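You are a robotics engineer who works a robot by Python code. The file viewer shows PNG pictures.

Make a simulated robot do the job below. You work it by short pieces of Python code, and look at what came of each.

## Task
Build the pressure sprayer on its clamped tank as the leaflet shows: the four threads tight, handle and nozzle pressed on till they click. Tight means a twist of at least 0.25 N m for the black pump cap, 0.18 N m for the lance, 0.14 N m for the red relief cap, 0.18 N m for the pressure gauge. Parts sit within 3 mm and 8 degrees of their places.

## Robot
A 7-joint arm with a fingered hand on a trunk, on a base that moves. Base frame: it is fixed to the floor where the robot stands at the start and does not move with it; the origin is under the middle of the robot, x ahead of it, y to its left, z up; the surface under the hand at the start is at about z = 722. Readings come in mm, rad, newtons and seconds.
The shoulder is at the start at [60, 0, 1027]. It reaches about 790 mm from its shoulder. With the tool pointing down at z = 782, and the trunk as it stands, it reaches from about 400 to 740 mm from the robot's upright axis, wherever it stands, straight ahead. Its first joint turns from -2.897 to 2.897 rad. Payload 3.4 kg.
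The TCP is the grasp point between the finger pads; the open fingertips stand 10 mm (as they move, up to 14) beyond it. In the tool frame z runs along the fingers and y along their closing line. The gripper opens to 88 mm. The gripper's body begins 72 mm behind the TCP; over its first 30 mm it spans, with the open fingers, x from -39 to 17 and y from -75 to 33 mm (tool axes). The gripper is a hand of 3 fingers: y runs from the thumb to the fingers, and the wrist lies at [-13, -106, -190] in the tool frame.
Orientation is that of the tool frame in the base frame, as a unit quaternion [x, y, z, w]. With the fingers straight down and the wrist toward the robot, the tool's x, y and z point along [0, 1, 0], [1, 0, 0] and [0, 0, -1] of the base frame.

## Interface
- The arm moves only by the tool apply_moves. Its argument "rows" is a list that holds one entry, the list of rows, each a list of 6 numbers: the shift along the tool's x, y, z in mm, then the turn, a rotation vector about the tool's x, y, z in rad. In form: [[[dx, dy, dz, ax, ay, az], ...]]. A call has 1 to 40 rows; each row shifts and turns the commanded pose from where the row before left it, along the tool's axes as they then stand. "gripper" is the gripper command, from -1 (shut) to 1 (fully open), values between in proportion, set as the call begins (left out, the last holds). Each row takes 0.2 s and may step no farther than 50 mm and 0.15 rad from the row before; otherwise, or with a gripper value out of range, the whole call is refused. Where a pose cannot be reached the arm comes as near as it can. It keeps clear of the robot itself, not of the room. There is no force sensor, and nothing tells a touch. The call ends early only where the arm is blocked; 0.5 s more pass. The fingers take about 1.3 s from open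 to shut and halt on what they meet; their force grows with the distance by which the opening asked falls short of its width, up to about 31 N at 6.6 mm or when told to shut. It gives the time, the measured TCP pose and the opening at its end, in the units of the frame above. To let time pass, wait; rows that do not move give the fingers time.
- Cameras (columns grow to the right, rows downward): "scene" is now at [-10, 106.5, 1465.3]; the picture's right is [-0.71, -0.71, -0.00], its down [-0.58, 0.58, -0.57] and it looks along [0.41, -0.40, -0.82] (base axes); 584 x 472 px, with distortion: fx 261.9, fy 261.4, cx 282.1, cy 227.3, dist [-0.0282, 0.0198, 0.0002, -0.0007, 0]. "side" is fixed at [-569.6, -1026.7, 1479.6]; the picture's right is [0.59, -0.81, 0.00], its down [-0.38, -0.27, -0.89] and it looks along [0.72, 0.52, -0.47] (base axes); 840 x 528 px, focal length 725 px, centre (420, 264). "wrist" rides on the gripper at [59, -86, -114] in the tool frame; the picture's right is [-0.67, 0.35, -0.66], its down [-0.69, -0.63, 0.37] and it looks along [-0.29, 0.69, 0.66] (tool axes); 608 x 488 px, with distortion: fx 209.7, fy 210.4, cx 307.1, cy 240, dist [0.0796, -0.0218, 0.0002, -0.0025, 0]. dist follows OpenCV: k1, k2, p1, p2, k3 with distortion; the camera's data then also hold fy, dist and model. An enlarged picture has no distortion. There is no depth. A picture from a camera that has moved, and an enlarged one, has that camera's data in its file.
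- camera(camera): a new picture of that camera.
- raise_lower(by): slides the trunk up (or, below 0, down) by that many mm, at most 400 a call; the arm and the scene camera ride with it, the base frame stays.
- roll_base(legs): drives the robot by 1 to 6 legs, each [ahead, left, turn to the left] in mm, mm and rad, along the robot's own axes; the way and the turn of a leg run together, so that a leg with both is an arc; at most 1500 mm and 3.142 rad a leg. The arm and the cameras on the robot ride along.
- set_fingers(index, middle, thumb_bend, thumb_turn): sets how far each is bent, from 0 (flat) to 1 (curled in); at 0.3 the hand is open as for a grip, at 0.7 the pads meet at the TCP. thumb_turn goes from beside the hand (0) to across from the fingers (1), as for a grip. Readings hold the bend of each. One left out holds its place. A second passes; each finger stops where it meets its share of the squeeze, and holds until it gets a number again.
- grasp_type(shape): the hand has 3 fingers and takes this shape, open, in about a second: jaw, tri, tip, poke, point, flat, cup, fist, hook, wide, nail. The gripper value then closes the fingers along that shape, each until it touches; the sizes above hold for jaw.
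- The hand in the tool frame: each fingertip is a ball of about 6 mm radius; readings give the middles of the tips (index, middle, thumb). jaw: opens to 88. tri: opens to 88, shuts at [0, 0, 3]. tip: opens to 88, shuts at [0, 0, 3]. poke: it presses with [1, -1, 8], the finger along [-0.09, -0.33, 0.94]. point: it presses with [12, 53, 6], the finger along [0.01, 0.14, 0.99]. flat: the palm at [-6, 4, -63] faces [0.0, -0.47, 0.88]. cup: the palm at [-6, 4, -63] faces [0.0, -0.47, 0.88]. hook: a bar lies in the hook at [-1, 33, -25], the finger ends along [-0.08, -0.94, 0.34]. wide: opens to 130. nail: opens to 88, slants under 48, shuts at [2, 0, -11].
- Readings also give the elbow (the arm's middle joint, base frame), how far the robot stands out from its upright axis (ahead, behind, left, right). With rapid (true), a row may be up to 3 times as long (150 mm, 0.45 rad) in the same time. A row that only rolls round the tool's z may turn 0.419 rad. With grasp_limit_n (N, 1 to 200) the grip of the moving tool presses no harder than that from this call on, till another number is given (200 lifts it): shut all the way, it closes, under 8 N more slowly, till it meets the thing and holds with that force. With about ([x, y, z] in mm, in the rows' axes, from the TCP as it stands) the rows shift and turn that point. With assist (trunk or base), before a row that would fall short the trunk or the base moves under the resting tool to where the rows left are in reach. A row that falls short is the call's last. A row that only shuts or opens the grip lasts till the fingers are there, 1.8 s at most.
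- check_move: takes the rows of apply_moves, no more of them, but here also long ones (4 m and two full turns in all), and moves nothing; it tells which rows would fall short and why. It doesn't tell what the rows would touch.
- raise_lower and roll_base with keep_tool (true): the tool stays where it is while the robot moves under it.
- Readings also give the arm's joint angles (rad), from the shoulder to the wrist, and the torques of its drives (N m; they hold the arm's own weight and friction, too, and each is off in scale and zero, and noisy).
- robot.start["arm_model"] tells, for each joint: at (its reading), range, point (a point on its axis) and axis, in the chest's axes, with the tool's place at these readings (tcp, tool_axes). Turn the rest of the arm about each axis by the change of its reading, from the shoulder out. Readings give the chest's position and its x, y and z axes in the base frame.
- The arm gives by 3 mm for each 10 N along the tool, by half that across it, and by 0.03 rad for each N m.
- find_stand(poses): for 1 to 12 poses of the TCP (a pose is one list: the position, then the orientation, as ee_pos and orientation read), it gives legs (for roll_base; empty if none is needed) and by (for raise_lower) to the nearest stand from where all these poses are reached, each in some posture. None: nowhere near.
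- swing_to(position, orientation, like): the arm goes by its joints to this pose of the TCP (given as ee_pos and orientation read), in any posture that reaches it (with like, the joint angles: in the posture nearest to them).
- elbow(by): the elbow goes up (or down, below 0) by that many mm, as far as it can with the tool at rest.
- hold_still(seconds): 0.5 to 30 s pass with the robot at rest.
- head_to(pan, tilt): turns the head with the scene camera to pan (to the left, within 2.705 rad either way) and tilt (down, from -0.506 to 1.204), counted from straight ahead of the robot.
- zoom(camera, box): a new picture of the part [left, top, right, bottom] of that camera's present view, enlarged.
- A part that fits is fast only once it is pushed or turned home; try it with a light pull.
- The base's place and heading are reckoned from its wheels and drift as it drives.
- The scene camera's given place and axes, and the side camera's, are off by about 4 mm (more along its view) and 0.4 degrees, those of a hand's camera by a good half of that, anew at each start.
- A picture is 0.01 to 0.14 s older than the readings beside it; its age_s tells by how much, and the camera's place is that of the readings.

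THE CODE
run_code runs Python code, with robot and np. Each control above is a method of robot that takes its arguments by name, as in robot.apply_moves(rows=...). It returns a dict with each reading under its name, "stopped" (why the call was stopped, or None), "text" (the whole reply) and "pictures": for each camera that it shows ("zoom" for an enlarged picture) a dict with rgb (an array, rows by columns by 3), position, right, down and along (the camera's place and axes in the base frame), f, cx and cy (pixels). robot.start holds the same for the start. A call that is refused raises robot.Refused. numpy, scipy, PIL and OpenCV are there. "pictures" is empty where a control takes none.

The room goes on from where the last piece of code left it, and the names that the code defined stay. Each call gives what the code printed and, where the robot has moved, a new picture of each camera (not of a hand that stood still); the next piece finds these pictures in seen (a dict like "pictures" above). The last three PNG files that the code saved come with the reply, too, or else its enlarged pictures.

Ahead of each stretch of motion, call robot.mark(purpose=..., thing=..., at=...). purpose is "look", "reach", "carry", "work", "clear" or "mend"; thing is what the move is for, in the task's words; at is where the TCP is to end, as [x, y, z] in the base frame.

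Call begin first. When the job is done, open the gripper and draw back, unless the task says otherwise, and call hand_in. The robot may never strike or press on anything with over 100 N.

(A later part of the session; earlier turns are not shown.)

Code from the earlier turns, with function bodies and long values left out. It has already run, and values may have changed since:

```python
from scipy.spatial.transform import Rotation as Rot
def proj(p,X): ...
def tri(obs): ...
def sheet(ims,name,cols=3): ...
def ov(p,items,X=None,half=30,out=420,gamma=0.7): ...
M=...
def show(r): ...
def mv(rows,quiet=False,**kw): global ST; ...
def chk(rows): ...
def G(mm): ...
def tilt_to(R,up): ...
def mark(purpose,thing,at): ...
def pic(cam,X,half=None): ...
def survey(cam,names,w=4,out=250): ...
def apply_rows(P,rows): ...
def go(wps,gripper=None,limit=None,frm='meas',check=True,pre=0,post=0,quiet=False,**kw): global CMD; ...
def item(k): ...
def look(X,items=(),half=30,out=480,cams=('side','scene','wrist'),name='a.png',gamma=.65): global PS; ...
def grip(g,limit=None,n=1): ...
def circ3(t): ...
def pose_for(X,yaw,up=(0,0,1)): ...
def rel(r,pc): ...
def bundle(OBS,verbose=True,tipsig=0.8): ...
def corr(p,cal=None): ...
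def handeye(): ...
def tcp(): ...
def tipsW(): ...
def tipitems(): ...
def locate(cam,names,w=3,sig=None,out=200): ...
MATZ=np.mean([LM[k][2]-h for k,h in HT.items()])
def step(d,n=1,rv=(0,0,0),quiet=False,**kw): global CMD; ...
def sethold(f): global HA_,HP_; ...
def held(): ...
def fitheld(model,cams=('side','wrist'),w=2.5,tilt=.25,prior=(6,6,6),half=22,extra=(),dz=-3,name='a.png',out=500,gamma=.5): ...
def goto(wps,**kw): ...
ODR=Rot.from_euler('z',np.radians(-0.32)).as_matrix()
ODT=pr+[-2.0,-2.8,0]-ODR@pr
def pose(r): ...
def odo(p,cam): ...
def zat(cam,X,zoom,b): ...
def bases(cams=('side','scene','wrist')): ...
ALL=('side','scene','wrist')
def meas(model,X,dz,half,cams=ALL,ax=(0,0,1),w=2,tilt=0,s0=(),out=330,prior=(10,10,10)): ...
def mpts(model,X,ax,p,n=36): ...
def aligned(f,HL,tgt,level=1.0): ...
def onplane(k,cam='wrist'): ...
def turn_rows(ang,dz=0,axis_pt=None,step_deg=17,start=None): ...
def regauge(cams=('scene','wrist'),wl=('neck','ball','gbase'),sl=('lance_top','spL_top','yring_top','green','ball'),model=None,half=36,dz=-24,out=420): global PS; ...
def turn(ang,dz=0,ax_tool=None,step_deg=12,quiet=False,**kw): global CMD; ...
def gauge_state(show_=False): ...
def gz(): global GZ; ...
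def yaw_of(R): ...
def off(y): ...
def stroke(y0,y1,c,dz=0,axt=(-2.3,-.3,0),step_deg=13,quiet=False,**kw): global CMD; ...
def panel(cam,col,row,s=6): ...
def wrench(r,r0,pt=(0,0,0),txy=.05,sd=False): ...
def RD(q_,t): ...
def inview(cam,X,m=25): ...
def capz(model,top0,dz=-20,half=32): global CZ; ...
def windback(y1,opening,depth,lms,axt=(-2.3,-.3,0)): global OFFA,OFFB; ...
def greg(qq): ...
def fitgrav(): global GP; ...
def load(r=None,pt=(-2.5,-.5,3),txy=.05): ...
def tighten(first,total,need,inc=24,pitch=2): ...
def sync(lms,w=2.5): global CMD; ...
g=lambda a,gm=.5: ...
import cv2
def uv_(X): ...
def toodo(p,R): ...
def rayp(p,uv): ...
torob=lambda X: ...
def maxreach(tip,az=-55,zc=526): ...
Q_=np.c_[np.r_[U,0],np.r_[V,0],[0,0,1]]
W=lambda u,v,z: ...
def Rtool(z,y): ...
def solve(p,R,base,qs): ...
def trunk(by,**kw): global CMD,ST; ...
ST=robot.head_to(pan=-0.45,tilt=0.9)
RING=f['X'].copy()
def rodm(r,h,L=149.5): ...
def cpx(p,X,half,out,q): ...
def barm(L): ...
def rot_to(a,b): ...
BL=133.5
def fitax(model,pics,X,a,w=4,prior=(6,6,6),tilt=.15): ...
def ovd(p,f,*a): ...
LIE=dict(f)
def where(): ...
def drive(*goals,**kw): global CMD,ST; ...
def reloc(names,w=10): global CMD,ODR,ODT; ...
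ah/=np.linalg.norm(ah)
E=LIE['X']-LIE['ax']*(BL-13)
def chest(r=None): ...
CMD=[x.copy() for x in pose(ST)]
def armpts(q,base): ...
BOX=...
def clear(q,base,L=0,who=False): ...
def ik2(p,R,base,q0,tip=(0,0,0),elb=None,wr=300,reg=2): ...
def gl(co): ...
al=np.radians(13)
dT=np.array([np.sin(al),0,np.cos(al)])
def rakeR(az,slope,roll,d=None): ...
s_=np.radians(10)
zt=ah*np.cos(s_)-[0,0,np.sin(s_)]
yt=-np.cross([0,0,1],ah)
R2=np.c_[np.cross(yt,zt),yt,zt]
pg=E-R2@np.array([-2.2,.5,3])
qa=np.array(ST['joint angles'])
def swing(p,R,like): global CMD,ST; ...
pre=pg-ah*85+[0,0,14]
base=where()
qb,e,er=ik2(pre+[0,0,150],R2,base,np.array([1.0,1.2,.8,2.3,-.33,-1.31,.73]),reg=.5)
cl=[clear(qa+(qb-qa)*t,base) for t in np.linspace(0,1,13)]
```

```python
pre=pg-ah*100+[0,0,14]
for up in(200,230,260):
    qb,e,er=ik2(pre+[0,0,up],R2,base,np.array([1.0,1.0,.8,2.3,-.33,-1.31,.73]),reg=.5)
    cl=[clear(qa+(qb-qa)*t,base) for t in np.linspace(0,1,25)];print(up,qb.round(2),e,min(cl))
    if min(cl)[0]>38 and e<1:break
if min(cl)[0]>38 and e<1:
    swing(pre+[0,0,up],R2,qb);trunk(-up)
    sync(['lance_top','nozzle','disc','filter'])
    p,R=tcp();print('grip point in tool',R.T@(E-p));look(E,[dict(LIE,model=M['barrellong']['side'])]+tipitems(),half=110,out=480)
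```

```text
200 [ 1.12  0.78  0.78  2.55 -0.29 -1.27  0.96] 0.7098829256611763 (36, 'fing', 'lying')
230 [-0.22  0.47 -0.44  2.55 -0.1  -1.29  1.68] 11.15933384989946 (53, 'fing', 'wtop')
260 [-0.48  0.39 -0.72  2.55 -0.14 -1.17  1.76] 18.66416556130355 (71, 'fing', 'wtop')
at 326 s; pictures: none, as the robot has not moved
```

```python
res_=[]
for du in(-80,-100,-125):
  for dv in(0,-50,-100):
    for up in(130,170,210):
        pp=pg+W(du,dv,14+up);qb,e,er=ik2(pp,R2,base,np.array([1.1,1.1,.8,2.3,-.33,-1.31,.73]),reg=.5)
        if e<.5 and qb[3]<2.42:res_.append((min(clear(qa+(qb-qa)*t,base) for t in np.linspace(0,1,19)),du,dv,up,qb.round(2)))
for r_ in sorted(res_,key=lambda r:-r[0][0])[:8]:print(r_)
```

```text
((57, 'fing', 'lying'), -80, -100, 210, array([ 1.3 ,  0.91,  0.88,  2.24, -0.43, -0.93,  0.95]))
((57, 'fing', 'ntop'), -125, -100, 210, array([ 1.42,  0.83,  0.84,  2.33, -0.57, -0.95,  1.07]))
((55, 'fing', 'ntop'), -100, -100, 210, array([ 1.36,  0.88,  0.87,  2.28, -0.49, -0.93,  1.  ]))
((50, 'fing', 'lying'), -80, -50, 210, array([ 1.28,  0.89,  0.92,  2.39, -0.32, -1.06,  0.87]))
((47, 'fing', 'ntop'), -125, -100, 170, array([ 1.33,  0.96,  0.72,  2.27, -0.63, -1.02,  1.03]))
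((43, 'fing', 'ntop'), -125, -100, 130, array([ 1.26,  1.09,  0.62,  2.19, -0.68, -1.09,  1.02]))
((39, 'fing', 'ntop'), -100, -100, 170, array([ 1.28,  1.  ,  0.76,  2.22, -0.55, -1.01,  0.98]))
((38, 'fing', 'ntop'), -80, -100, 170, array([ 1.23,  1.03,  0.78,  2.18, -0.5 , -1.  ,  0.94]))
at 326 s; pictures: none, as the robot has not moved
```

```python
pp=pg+W(-100,-100,224);qb,e,er=ik2(pp,R2,base,np.array([1.36,.88,.87,2.28,-.49,-.93,1.]),reg=.5)
swing(pp,R2,qb);trunk(-130)
pre=pg-ah*40+[0,0,6]
go([(pg-ah*85+[0,0,20],R2),(pre,R2)],frm='cmd',blend=[25,0],v=30,vend=.25,post=1)
sync(['lance_top','nozzle','disc','filter'])
p,R=tcp();print('grip point in tool',R.T@(E-p),'elbow',uv_(ODR@ST['elbow']+ODT));look(E,[dict(LIE,model=M['barrellong']['side'])]+tipitems(),half=80,out=480)
```

```text
t 328.9 pos [  26.71 -558.68  968.5 ] yaw -102.8 z-axis [0.96, -0.218, -0.177] gap 45.1 stopped None 
  tips [[4.9, 29.1, 3.6], [-10.2, 29.6, 2.8], [0.2, -30.1, 3.5]] q [1.353, 0.871, 0.862, 2.276, -0.489, -0.925, 1.011] 
  tq [0.26, -7.99, 3.62, -1.99, -0.31, -0.8, 0.06] chest z 1080.2
 meas-cmd [ 0.15 -0.28  0.6 ] elbow [-217. -403. 1231.]
t 331.1 pos [  27.21 -558.98  838.9 ] yaw -102.8 z-axis [0.96, -0.218, -0.177] gap 45.1 stopped None 
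  tips [[4.9, 29.1, 3.6], [-10.2, 29.6, 2.8], [0.2, -30.1, 3.5]] q [1.353, 0.869, 0.86, 2.276, -0.49, -0.925, 1.012] 
  tq [-0.33, -7.95, 3.64, -1.86, -0.32, -0.78, -0.02] chest z 951.0
t 333.1 pos [ 110.57 -478.37  749.3 ] yaw -103.0 z-axis [0.96, -0.221, -0.174] gap 45.1 stopped None 
  tips [[4.9, 29.1, 3.6], [-10.2, 29.6, 2.8], [0.2, -30.1, 3.5]] q [0.983, 1.265, 0.752, 2.22, -0.356, -1.304, 0.716] 
  tq [-0.4, -8.78, 4.43, -0.17, -0.41, -0.49, 0.05] chest z 951.1
  rows 9 meas-goal [ 0.63  0.08 -0.6 ] [0.07 0.03 0.03] meas-cmd [ 0.63  0.08 -0.6 ] [0.07 0.03 0.03]
locate wrist [-0.46  0.03  0.11] [ 0.13 -0.15  0.34] {'lance_top': 0.07, 'nozzle': 1.63, 'disc': 2.54, 'filter': 0.12}
sync [ 0.75  0.24 -0.98] [0.09 0.41 0.13] vs reading [ 0.11  0.16 -0.38]
grip point in tool [-0.    0.99 42.6 ] elbow [-138. -444. 1005.]
at 333 s; pictures: scene, wrist, side, a.png
```

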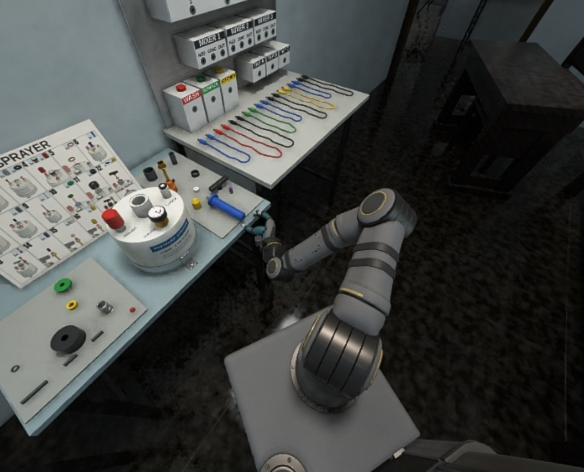

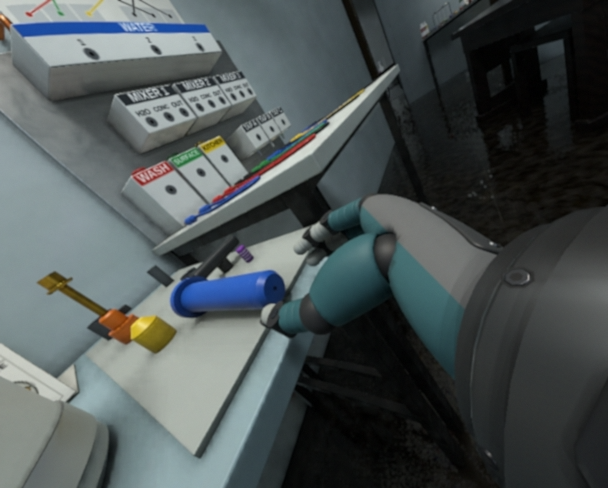

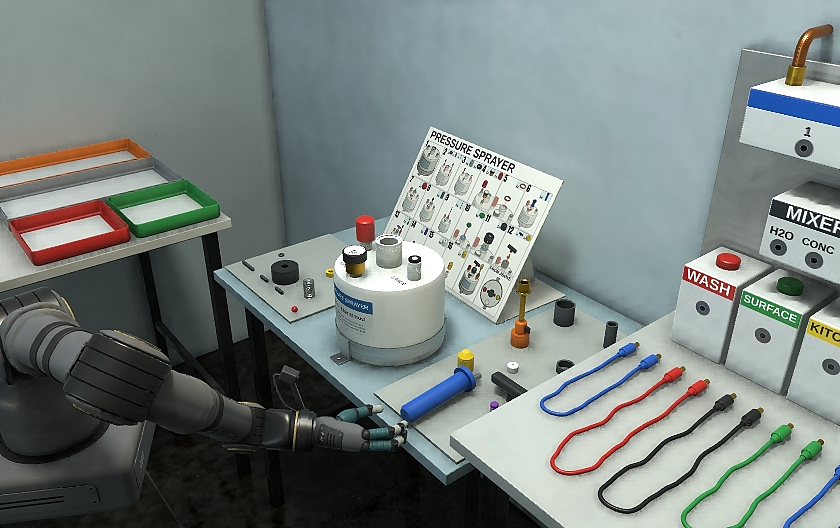

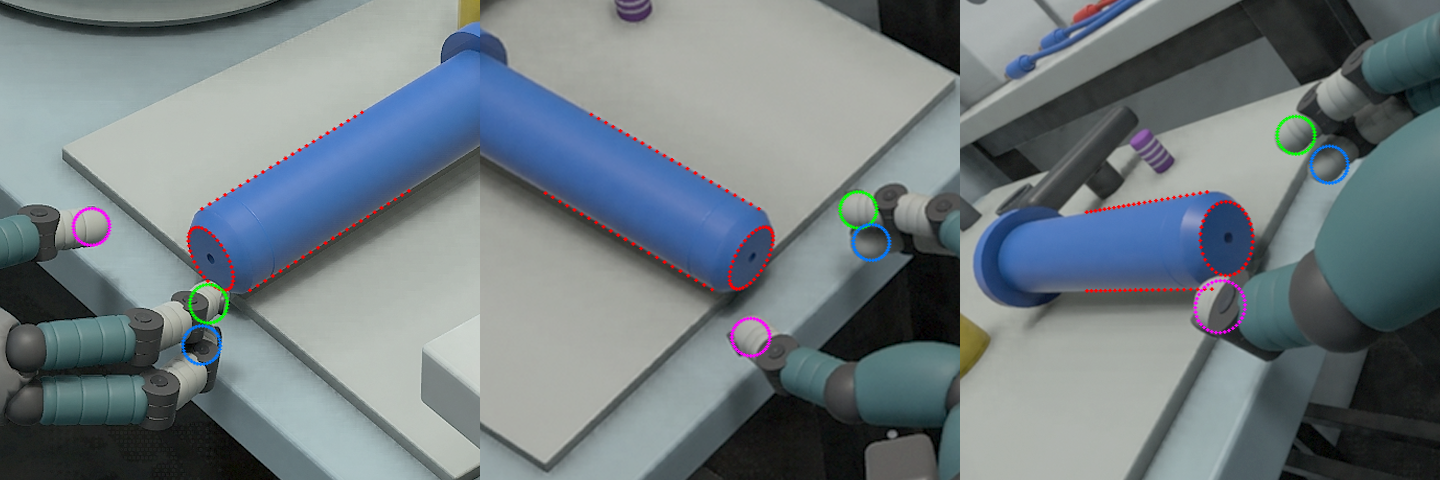

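```python
R=CMD[1];go([(CMD[0]+R@np.array([2.8,.5,10]),R),(CMD[0]+R@np.array([2.8,.5,39.6]),R)],frm='cmd',v=14,vend=.25,blend=[5,0],quiet=True)
grip(-1,limit=17)
p=pose(ST)[0];HP_=R.T@(LIE['X']-p);HA_=R.T@LIE['ax'];print(HP_,HA_.round(3).tolist());dT=HA_.copy()
Rr=rakeR(2,-4,180);Rh=rakeR(2,-6,115)
go([(CMD[0]+W(-4,0,28),Rh),(CMD[0]+W(-30,0,70),Rr)],frm='cmd',v=20,w=.13,blend=[12,0],post=1)
bases();X,a=held();PS={c:pic(c,X-a*40,110) for c in ALL}
M['bar2']={'side':[('s',15.5,-12,-55),('s',15.5,-55,-95),('c',22.7,-8,'a')],'scene':[('s',15.5,-12,-55),('s',15.5,-55,-95),('c',22.7,-8,(-80,80))],'wrist':[('s',15.5,-25,-55),('s',15.5,-55,-95),('c',22.7,-8,'a')]}
f=fitax(M['bar2'],[PS[c] for c in ALL],X,a,w=8,prior=(10,10,10));sethold(f);print(uv_(f['X']),(Q_.T@f['ax']).round(3).tolist(),load())
sheet([ovd(PS[c],f,X-a*40,110,480) for c in ALL],'a.png')
```

```text
t 336.2 pos [ 149.04 -488.78  744.5 ] yaw -103.0 z-axis [0.96, -0.221, -0.174] gap 23.4 stopped None 
  tips [[5.1, 14.1, 4.6], [-9.5, 18.1, 3.0], [0.4, -20.5, 1.7]] q [0.883, 1.319, 0.791, 2.089, -0.286, -1.269, 0.686] 
  tq [0.17, -9.67, 4.43, -0.14, -0.29, -0.44, -0.01] chest z 951.1
[ 24.45  -0.75 120.05] [0.227, 0.0, 0.974]
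t 339.8 pos [ 120.55 -480.2   814.2 ] yaw 171.5 z-axis [0.896, -0.439, 0.067] gap 20.5 stopped None 
  tips [[5.0, 14.2, 3.0], [-9.5, 18.1, 3.0], [-0.8, -19.7, 2.0]] q [0.784, 1.382, 0.52, 1.799, -1.122, -1.843, -0.269] 
  tq [0.52, -11.83, 4.22, -0.52, -0.24, -0.7, 0.11] chest z 947.3
  rows 16 meas-goal [ 0.5  -0.32 -0.6 ] [ 0.3  -0.08 -0.06] meas-cmd [ 0.5  -0.32 -0.6 ] [ 0.3  -0.08 -0.06]
in hand [ 11.82  -4.03 121.82] [0.128, -0.027, 0.991] inl 0.80
[ 362. -445.  819.] [0.997, -0.066, 0.043] [-0.43  0.41 -0.35 -0.   -0.01 -0.08]
at 340 s; pictures: scene, wrist, side, a.png
```

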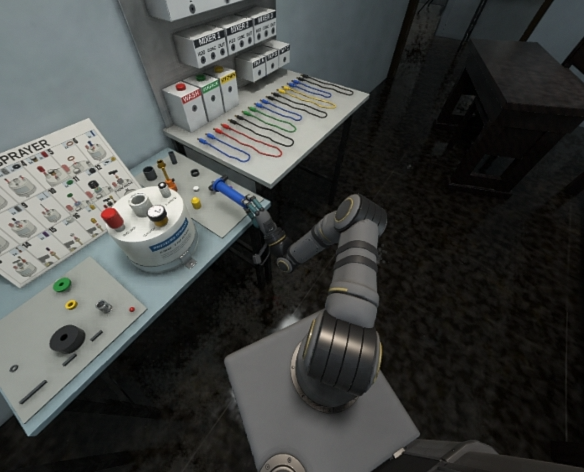

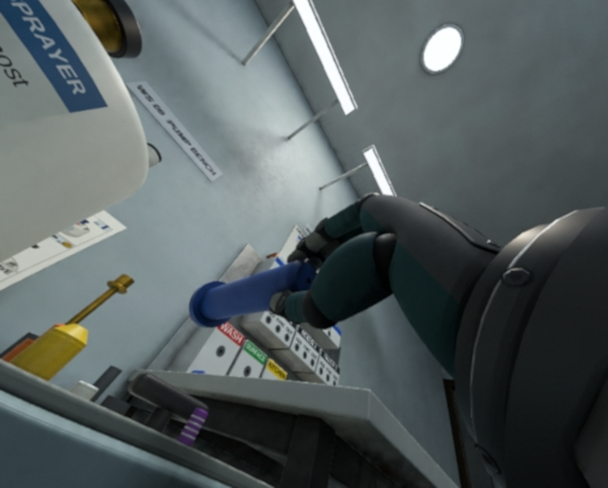

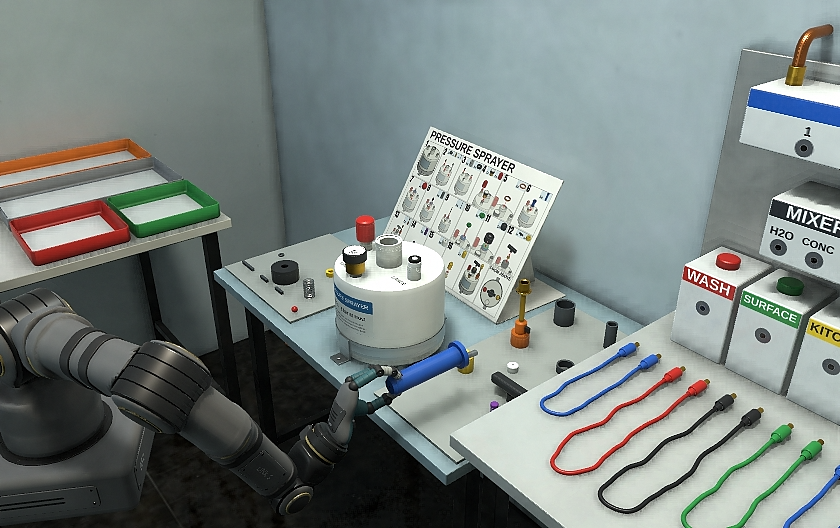

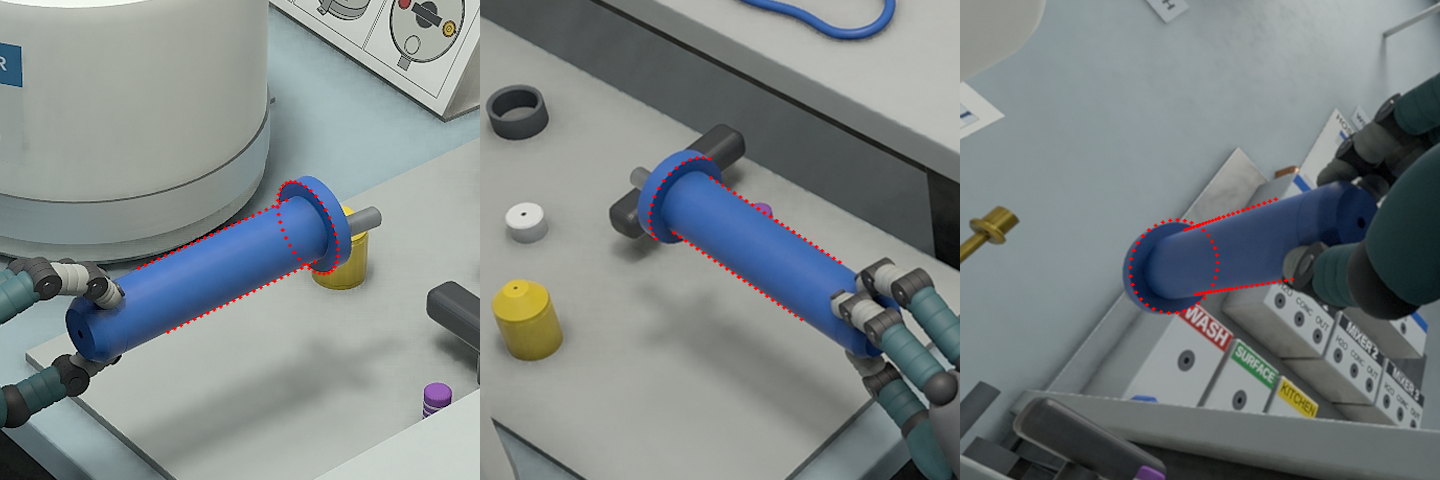

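```python
dT=HA_.copy()
def rakepose(X,az,slope,ext,roll=180):
    R=rakeR(az,slope,roll,HA_);return np.array(X,float)-R@(HP_+HA_*ext),R
T0=W(368,-425,MATZ)
wps=[rakepose(T0+[0,0,12.5*np.cos(np.radians(s))+gp],0,s,29.5) for s,gp in((14,22),(28,5),(39,4),(50,4))]
go(wps,frm='cmd',v=20,w=.1,blend=[10,10,10,0],post=1)
bases();X,a=held();PS={c:pic(c,X,90) for c in ALL}
f=fitax(M['bar2'],[PS[c] for c in ALL],X,a,w=5,prior=(10,10,10));sethold(f);print(uv_(f['X']),(Q_.T@f['ax']).round(3).tolist())
sheet([ovd(PS[c],f,X,90,480) for c in ALL],'a.png')
```

```text
t 343.2 pos [ 152.6  -476.52  856.4 ] yaw -15.0 z-axis [0.606, -0.297, -0.738] gap 19.5 stopped None 
  tips [[4.1, 14.9, 3.2], [-8.9, 15.9, 3.0], [0.4, -19.6, 2.9]] q [0.829, 0.52, 0.656, 2.169, -0.808, -0.777, 0.052] 
  tq [-0.39, -7.53, 1.7, -2.59, 0.09, -0.37, 0.01] chest z 950.5
  rows 13 meas-goal [-0.99  0.08  1.28] [-0.17 -0.33 -0.16] meas-cmd [-0.99  0.08  1.28] [-0.17 -0.33 -0.16]
in hand [ 13.29   2.28 117.76] [0.133, 0.014, 0.991] inl 0.88
[ 351. -424.  770.] [0.678, 0.002, -0.735]
at 343 s; pictures: scene, wrist, side, a.png
```

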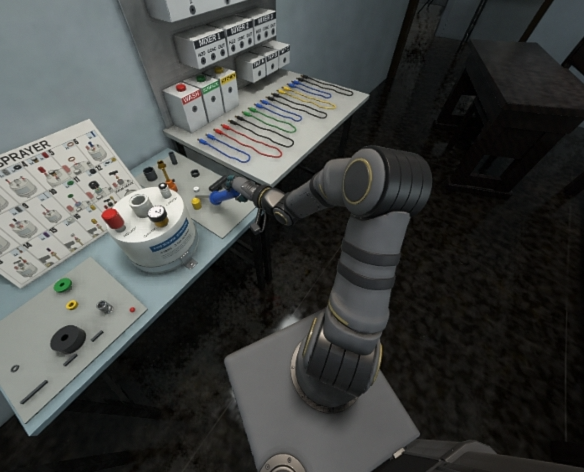

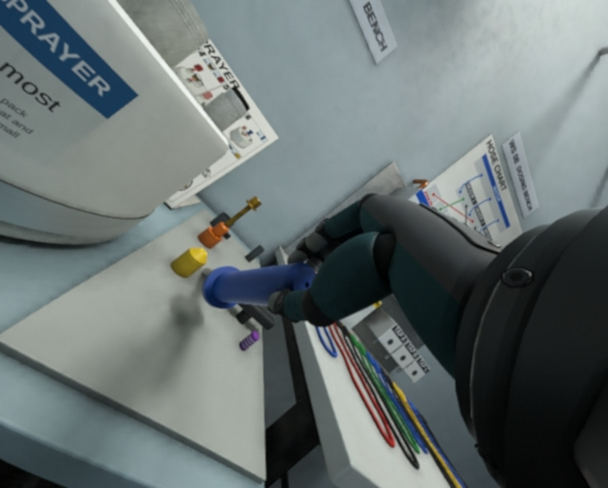

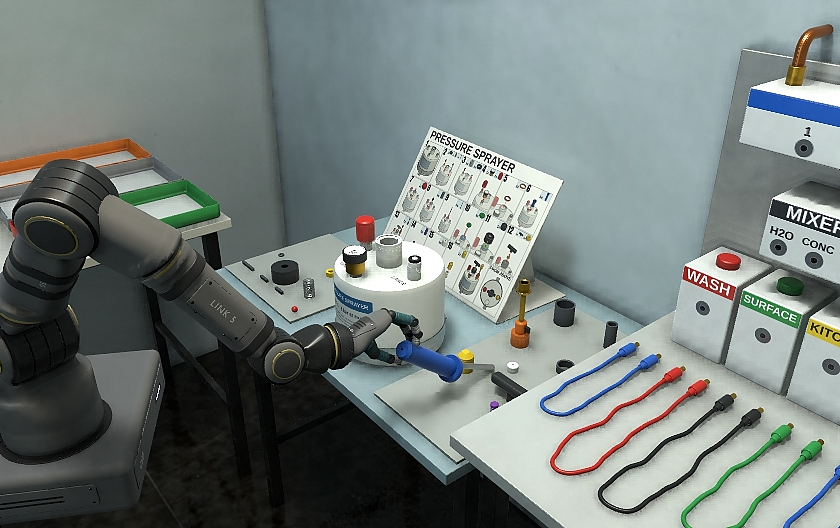

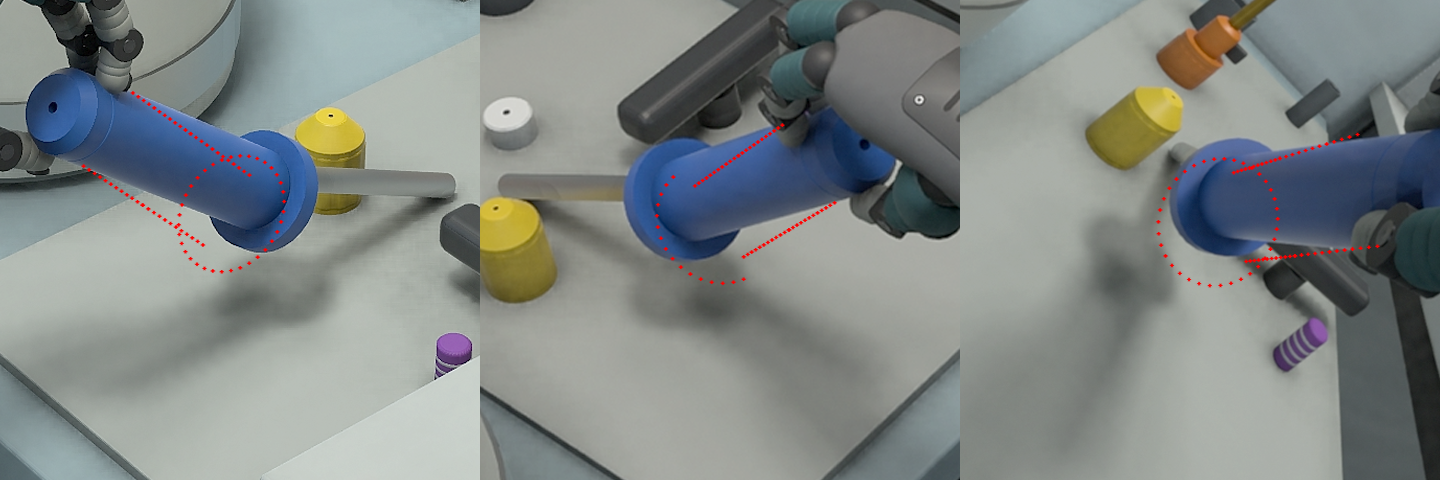

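```python
Xc=X.copy()
def T2(qs,Xc=None,half=90,out=480):
    o=tri([(PS[c],cpx(PS[c],Xc,half,out,q)) for c,q in qs.items()]);return np.array(o[0]),np.round(o[1],1)
tip,e=T2({'side':(452,185),'scene':(500-480,186)},Xc);print('tip',uv_(tip),tip,e)
end,e=T2({'side':(52,107),'scene':(864-480,145)},Xc);print('end',uv_(end),e)
fl,e=T2({'side':(258,192),'scene':(686-480,200),'wrist':(1226-960,203)},Xc);print('flange',uv_(fl),e,np.linalg.norm(fl-end))
a=(fl-end)/np.linalg.norm(fl-end);M['bar2']={k:v+[('c',11.5,-BL,'a')]*(k=='side') for k,v in M['bar2'].items()}
f=fitax(M['bar2'],[PS[c] for c in ALL],end+a*BL,a,w=3,prior=(6,6,6));sethold(f)
sl=lambda a:np.degrees(np.arcsin(-a[2]/np.linalg.norm(a)))
print(uv_(f['X']),'slope',sl(f['ax']),'tip from mouth',np.linalg.norm(tip-f['X']),sl(tip-f['X']),'end in tool',HP_-HA_*BL,ST['fingertips'])
sheet([ovd(PS[c],f,Xc,90,480) for c in ALL],'a.png')
```

```text
tip [ 470. -417.  728.] [ 347.09 -523.96  727.88] [0.1 0.1]
end [ 260. -426.  861.] [0.2 0.2]
flange [ 360. -424.  777.] [1.2 1.5 2.3] 130.10780625720574
in hand [ 13.7   15.92 121.11] [0.152, 0.15, 0.977] inl 0.66
[ 363. -424.  776.] slope 39.44217292489268 tip from mouth 117.56727646999134 24.327827362472476 end in tool [-6.64 -4.17 -9.3 ] [[4.1, 14.9, 3.2], [-8.9, 15.9, 3.0], [0.4, -19.6, 2.9]]
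at 343 s; pictures: a.png
```

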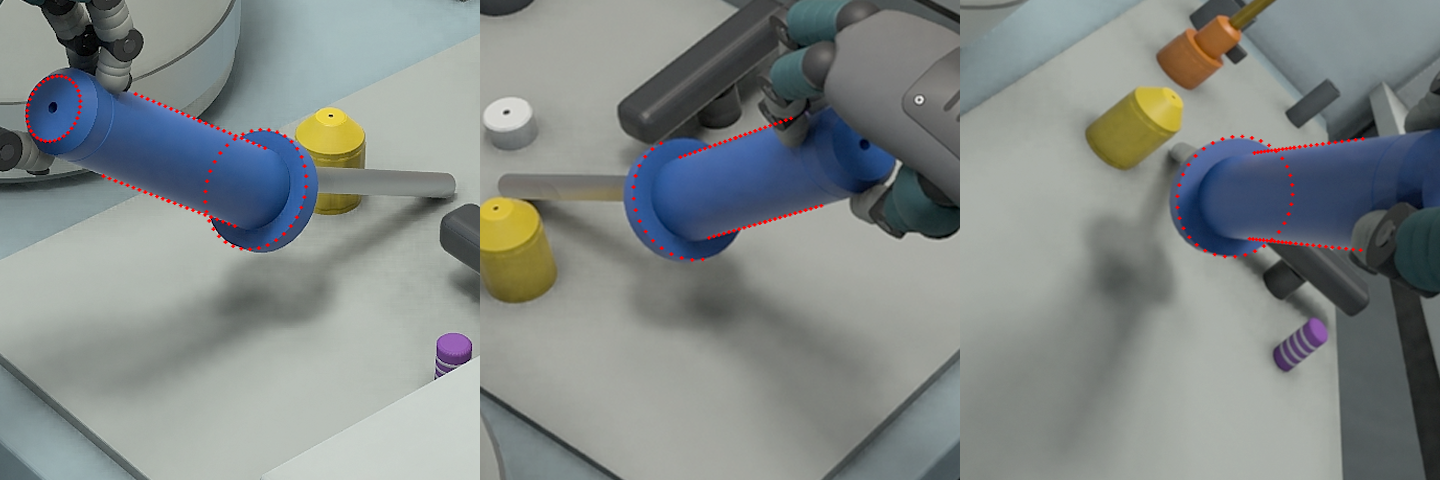

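```python
def dirv(az,s):A_,S_=np.radians([az,s]);return W(np.cos(A_)*np.cos(S_),np.sin(A_)*np.cos(S_),-np.sin(S_))
RL=143.5
def tele(T,azr,sr,azb,sb,dp,roll):
    """tool pose for the rod's tip centre at T, with given rod and barrel directions and piston depth"""
    R=rakeR(azb,sb,roll,HA_);return np.array(T,float)-RL*dirv(azr,sr)+dp*dirv(azb,sb)-R@HP_,R
TT=tip*[1,1,0]+[0,0,MATZ+4.7]-dirv(0,0)*1.0
print('now',tele(TT,3.3,26,1,39.4,28.5,180)[0]-tcp()[0],np.degrees(Rot.from_matrix(tele(TT,3.3,26,1,39.4,28.5,180)[1]@CMD[1].T).as_rotvec()))
wps=[tele(TT,3.3,sr,2,sb,dp,180) for sr,sb,dp in((20,33.5,28.5),(14,27.5,28.5),(15,20,29),(17,13,29))]
goto(wps,v=14,w=.07,blend=[5,5,5,0],post=1)
def rodstate(ext0=116,half=125,cams=ALL,out=520,mods=None,w=5):
    global PS,FB,FR
    bases();X,a=held();PS={c:pic(c,X,half) for c in cams}
    FB=fitax(mods or M['bar2'],[PS[c] for c in cams],X,a,w=w,prior=(8,8,8));sethold(FB);print('mouth',uv_(FB['X']),'slope %.1f'%sl(FB['ax']))
    return X
Xc=rodstate();sheet([ovd(PS[c],FB,Xc,125,520) for c in ALL],'a.png')
```

```text
now [-0.72  0.83 -0.72] [-1.19 -0.13  0.  ]
t 346.5 pos [ 123.96 -471.75  795.5 ] yaw -13.0 z-axis [0.859, -0.358, -0.366] gap 20.7 stopped None 
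  tips [[5.2, 12.6, 3.7], [-10.3, 17.8, 2.9], [-0.9, -18.4, 2.7]] q [0.855, 1.084, 0.504, 2.059, -1.047, -1.431, -0.237] 
  tq [0.0, -11.1, 3.79, -1.42, -0.03, -0.84, 0.12] chest z 950.4
  rows 11 meas-goal [-1.36 -0.82  0.29] [ 0.    0.09 -0.16] meas-cmd [-1.36 -0.82  0.29] [ 0.    0.09 -0.16]
in hand [ 14.24  10.75 124.32] [0.141, 0.118, 0.983] inl 0.88
mouth [ 361. -425.  759.] slope 15.0
at 347 s; pictures: scene, wrist, side, a.png
```

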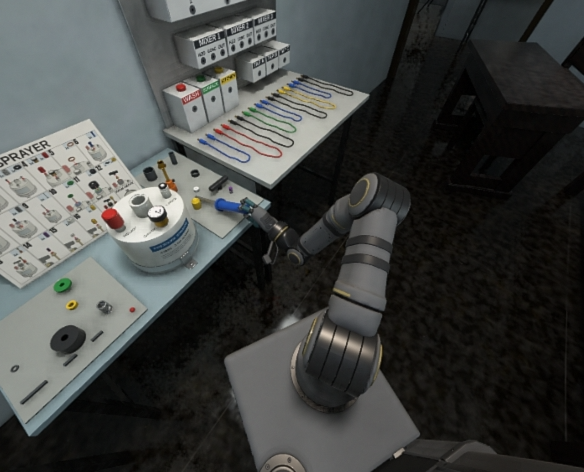

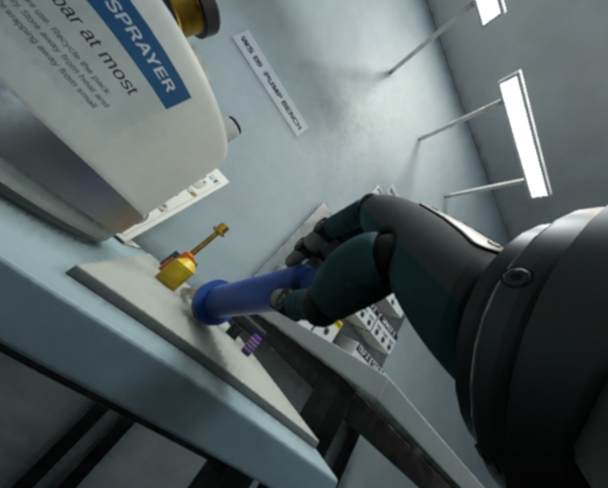

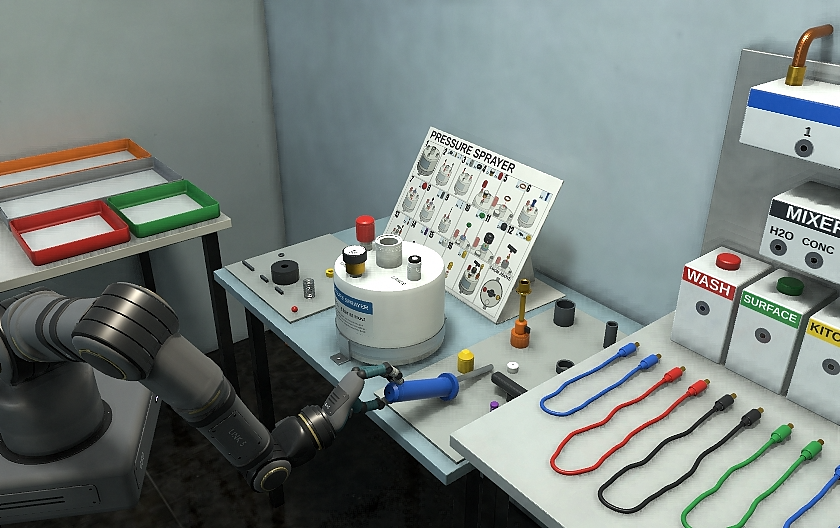

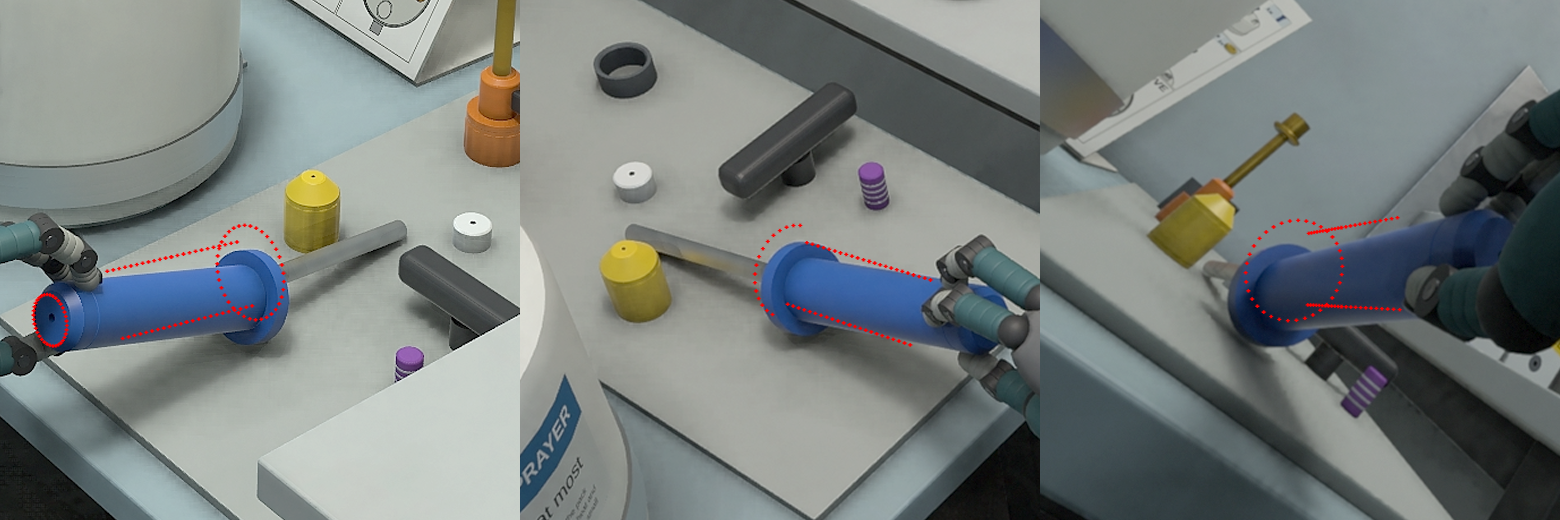

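```python
def circ(X,a,r,n=20):
    e1=np.cross(a,[.13,.21,1]);e1/=np.linalg.norm(e1);e2=np.cross(a,e1);t=np.linspace(0,2*np.pi,n,endpoint=False);return X+r*(np.outer(np.cos(t),e1)+np.outer(np.sin(t),e2))
def bluemask(p):
    im=p['rgb'].astype(float);return (im[...,2]>1.45*im[...,0]+2)&(im[...,2]>1.25*im[...,1])
def barsil(p,X,a,k=2):
    m=np.zeros((p['rgb'].shape[0]//k,p['rgb'].shape[1]//k),np.uint8)
    for cs_ in([(0,22.7),(-8,22.7)],[(-8,15.5),(-129.5,15.5),(-BL,11.5)]):
        uv=np.vstack([proj(p,circ(X+a*z,a,r)) for z,r in cs_])/k;cv2.fillConvexPoly(m,cv2.convexHull((uv*16).astype(np.int32)),1,shift=4)
    return m
ENDT=np.array([-6.,-2.5,-9.3])
def barfit(pics,mods=None):
    p,R=tcp();ms=[bluemask(q)[::2,::2][:q['rgb'].shape[0]//2,:q['rgb'].shape[1]//2] for q in pics];best=None
    for dx in np.arange(-.15,.151,.025):
        for dy in np.arange(-.2,.201,.025):
            d=HA_+[dx,dy,0];d/=np.linalg.norm(d);a=R@d;X=p+R@np.array([-4.3,-1.3,3])+a*(BL-12.3);sc_=0
            for q,m in zip(pics,ms):s=barsil(q,X,a);sc_+=(2*(s&m).sum()-s.sum())/s.sum()
            if best is None or sc_>best[0]:best=(sc_,X,a)
    return fitax(mods or M['bar2'],pics,best[1],best[2],w=2.5,prior=(4,4,4),tilt=.06)
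def rodfit(pics,T,Pp,w=4):
    a=(T-Pp)/np.linalg.norm(T-Pp);return fitax([('c',4.6,0,'f'),('s',5,-2,-45),('s',5,-45,-85)],pics,T,a,w=w,prior=(10,10,10))
def rodinfo(FB,FR):
    t=np.linspace(0,100,201);dd=np.linalg.norm(FB['X']-np.outer(t,FB['ax'])-FR['X'],axis=1);dp=t[np.argmin(abs(dd-RL))];r=FR['X']-(FB['X']-dp*FB['ax'])
    print('mouth',uv_(FB['X']),'barrel slope %.1f'%sl(FB['ax']),'| tip',(Q_.T@FR['X']).round(1),'rod slope %.1f'%sl(r),'az %.1f'%np.degrees(np.arctan2(*(Q_.T@r)[1::-1])),'piston depth',dp);return dp
FB=barfit([PS[c] for c in ALL]);sethold(FB)
tp,e=T2({'side':(404,230),'scene':(628-520,233)},Xc,125,520)
FR=rodfit([PS['side'],PS['scene']],tp,FB['X']-28*FB['ax']);DP=rodinfo(FB,FR)
def ov2(p,fs,*a):return ov(p,[dict(f,model=f['model'][p['cam']] if isinstance(f['model'],dict) else f['model']) for f in fs],*a)
sheet([ov2(PS[c],[FB,FR],Xc,125,520) for c in ALL],'a.png')
```

```text
code148:16: RuntimeWarning: overflow encountered in scalar subtract
  for q,m in zip(pics,ms):s=barsil(q,X,a);sc_+=(2*(s&m).sum()-s.sum())/s.sum()
in hand [ 11.92  35.8  116.88] [0.147, 0.329, 0.933] inl 0.93
mouth [ 363. -426.  785.] barrel slope 2.5 | tip [ 476.6 -414.3  720.9] rod slope 27.0 az 5.6 piston depth 14.0
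at 347 s; pictures: a.png
```

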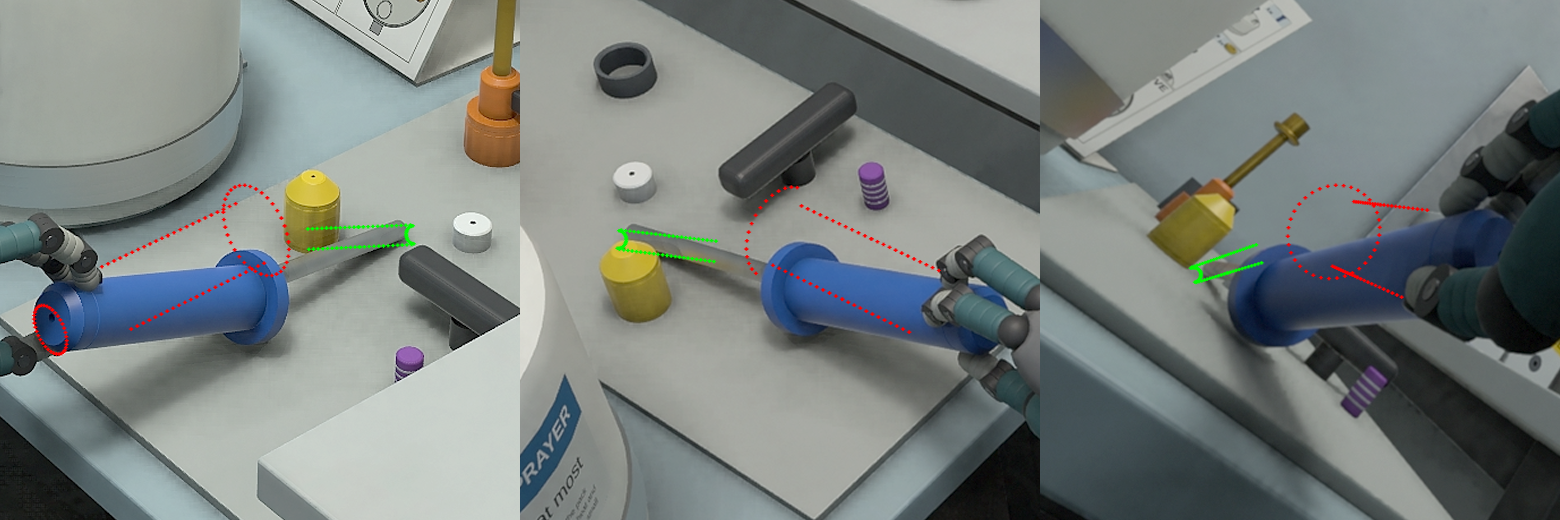

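```python
def barfit(pics,mods=None,rng=.2):
    p,R=tcp();ms=[bluemask(q)[::2,::2][:q['rgb'].shape[0]//2,:q['rgb'].shape[1]//2] for q in pics];best=None
    for dx in np.arange(-rng,rng+.001,.025):
        for dy in np.arange(-rng,rng+.001,.025):
            d=HA_+[dx,dy,0];d/=np.linalg.norm(d);a=R@d;X=p+R@np.array([-4.3,-1.3,3])+a*(BL-12.3);sc_=0
            for q,m in zip(pics,ms):s=barsil(q,X,a)>0;sc_+=(2.*(s&m).sum()-s.sum())/max(1,s.sum())
            if best is None or sc_>best[0]:best=(sc_,X,a)
    print('sil %.2f'%(best[0]/len(pics)),end=' ');return fitax(mods or M['bar2'],pics,best[1],best[2],w=2.5,prior=(4,4,4),tilt=.06)
HA_=np.array([.13,.02,.99])
FB=barfit([PS[c] for c in ALL]);sethold(FB)
FR=rodfit([PS['side'],PS['scene']],tp,FB['X']-28*FB['ax']);DP=rodinfo(FB,FR);print(HP_-HA_*BL)
sheet([ov2(PS[c],[FB,FR],Xc,125,520) for c in ALL],'a.png')
```

```text
sil 0.60 in hand [ 11.78  -2.55 122.34] [0.153, -0.007, 0.988] inl 0.72
mouth [ 354. -428.  748.] barrel slope 22.2 | tip [ 455.7 -417.   732.8] rod slope 12.3 az 4.9 piston depth 41.5
[-8.69 -1.58 -9.58]
at 347 s; pictures: a.png
```

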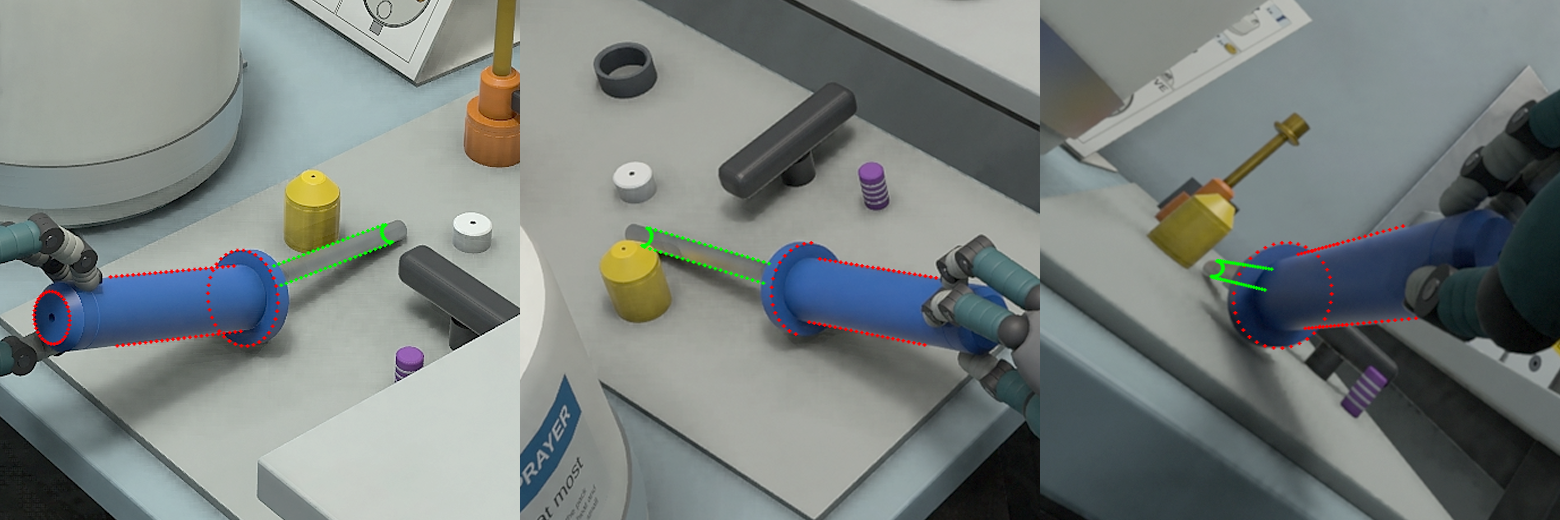

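```python
def rodfit(pics,T,Pp,w=3):
    a=(T-Pp)/np.linalg.norm(T-Pp);return fitax([('c',5,-.8,'n'),('s',5,-2,-45),('s',5,-45,-80)],pics,T,a,w=w,prior=(6,6,6))
FR=rodfit([PS['side'],PS['scene']],FR['X']+FR['ax']*9,FB['X']-31*FB['ax']);DP=rodinfo(FB,FR)
TT=FR['X'].copy()
wps=[tele(TT+[0,0,dz],4,sr,3,sb,DP,180) for sr,sb,dz in((15,12,0),(17,2,0),(16,1,10))]
goto(wps,v=12,w=.06,blend=[5,5,0],post=2)
def rodstate(T,cams=ALL,rc=('side','scene'),half=125,out=520,rng=.15):
    global PS,FB,FR,DP
    bases();X,a=held();PS={c:pic(c,X,half) for c in cams}
    FB=barfit([PS[c] for c in cams],rng=rng);sethold(FB)
    if T is None:
        az=np.degrees(np.arctan2(*(Q_.T@FB['ax'])[1::-1]));T=FB['X']-DP*FB['ax']+RL*dirv(az,sl(FB['ax'])+np.degrees(7.2/(DP-2)))
    FR=rodfit([PS[c] for c in rc],T,FB['X']-DP*FB['ax'],w=8);DP=rodinfo(FB,FR)
    sheet([ov2(PS[c],[FB,FR],X,half,out) for c in cams],'a.png')
rodstate(TT+[0,0,4])
```

```text
mouth [ 354. -428.  748.] barrel slope 22.2 | tip [ 465.  -416.1  730.8] rod slope 11.6 az 5.1 piston depth 31.5
t 348.9 pos [ 118.99 -469.38  784.5 ] yaw -10.8 z-axis [0.935, -0.355, -0.014] gap 17.6 stopped None 
  tips [[5.5, 7.5, 2.6], [-9.7, 18.1, 2.7], [1.0, -14.2, 2.4]] q [0.822, 1.442, 0.503, 1.759, -1.248, -1.749, -0.234] 
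  tq [0.34, -11.78, 4.1, -0.3, -0.12, -0.86, 0.08] chest z 950.2
  rows 11 meas-goal [-1.61 -0.39  1.19] [ 0.03  0.22 -0.07] meas-cmd [-1.61 -0.39  1.19] [ 0.03  0.22 -0.07]
sil 0.54 in hand [ -1.68 -14.23 123.06] [0.067, -0.095, 0.993] inl 0.74
mouth [ 358. -437.  769.] barrel slope 6.3 | tip [ 461.7 -426.6  738.6] rod slope 13.6 az 3.9 piston depth 35.5
at 349 s; pictures: scene, wrist, side, a.png
```

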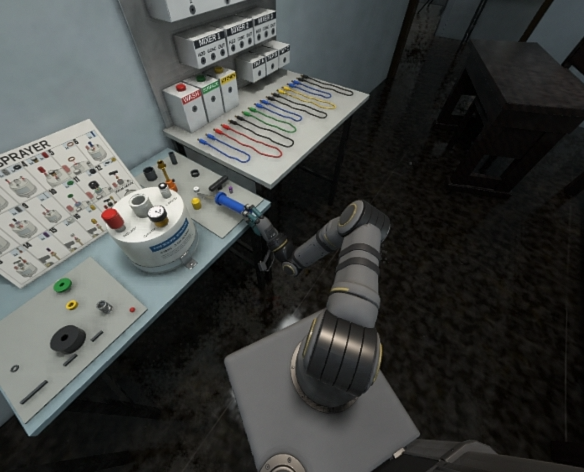

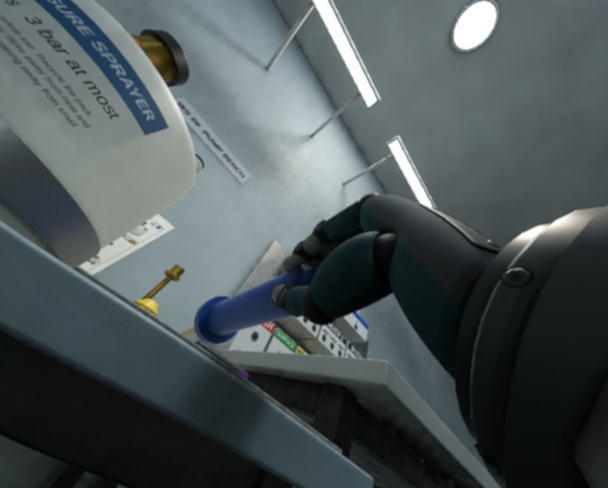

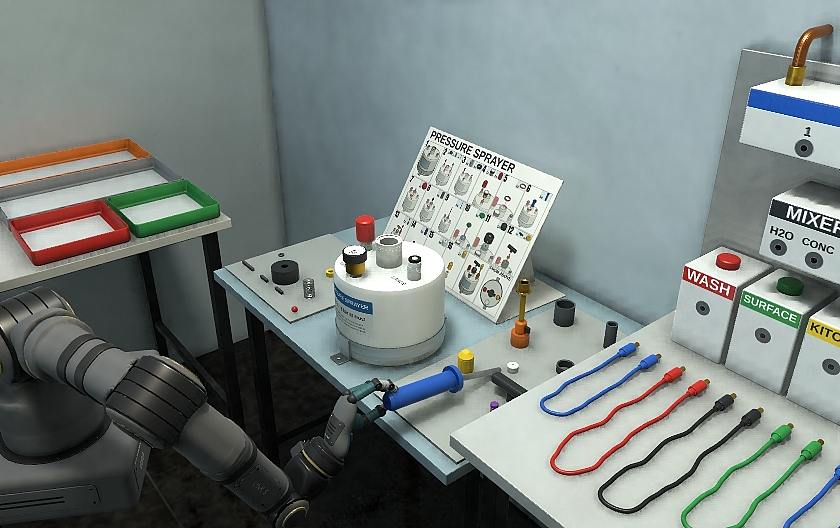

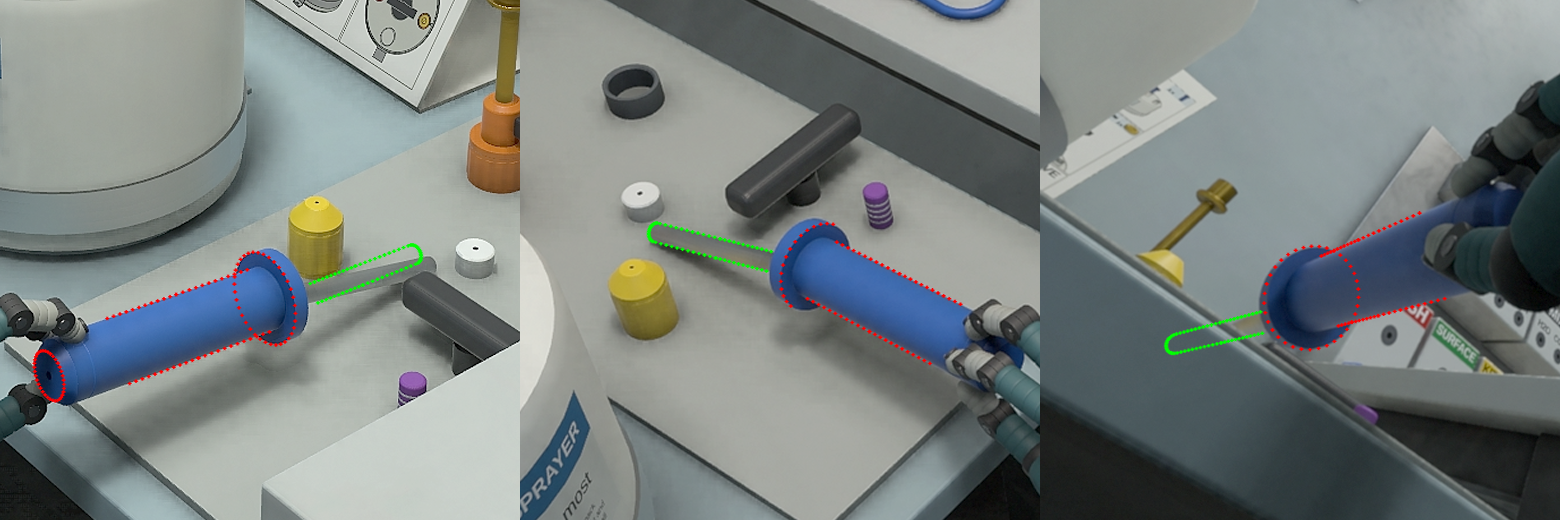

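```python
def barpose(Xm,az,slope,roll):
    R=rakeR(az,slope,roll,HA_);return np.array(Xm,float)-R@HP_,R
p,R=tcp();Qc=rot_to(FB['ax'],dirv(0,-5.5))
def bp(Xm):return Xm+Qc@(p-FB['X']),Qc@CMD[1]
goto([bp(W(346,-432,772)),bp(W(338,-429,762)),bp(W(338,-429,750))],limit=10,v=16,w=.11,acc=.6,vend=.35,blend=[6,5,0],post=1)
rodstate(W(447,-425,733))
print(HP_-HA_*BL,load())
```

```text
t 350.4 pos [ 101.21 -460.15  739.6 ] yaw 166.3 z-axis [0.929, -0.314, 0.195] gap 16.6 stopped None 
  tips [[5.5, 7.5, 2.6], [-9.7, 18.1, 2.7], [-0.1, -16.7, 2.1]] q [0.894, 1.815, 0.602, 1.419, -1.557, -1.836, -0.168] 
  tq [-0.07, -10.19, 3.93, -0.15, -0.07, -0.74, 0.12] chest z 950.5
  rows 6 meas-goal [-0.29 -0.3   0.15] [ 0.21 -0.17  0.12] meas-cmd [-0.29 -0.3   0.15] [ 0.21 -0.17  0.12]
sil 0.27 in hand [-13.46 -14.84 121.84] [-0.02, -0.113, 0.993] inl 0.91
mouth [ 337. -440.  749.] barrel slope -4.8 | tip [ 439.8 -436.9  734.2] rod slope 4.4 az -0.2 piston depth 41.0
[-10.76   0.19 -10.78] [ 0.12  0.33  0.21  0.    0.01 -0.08]
at 350 s; pictures: scene, wrist, side, a.png
```

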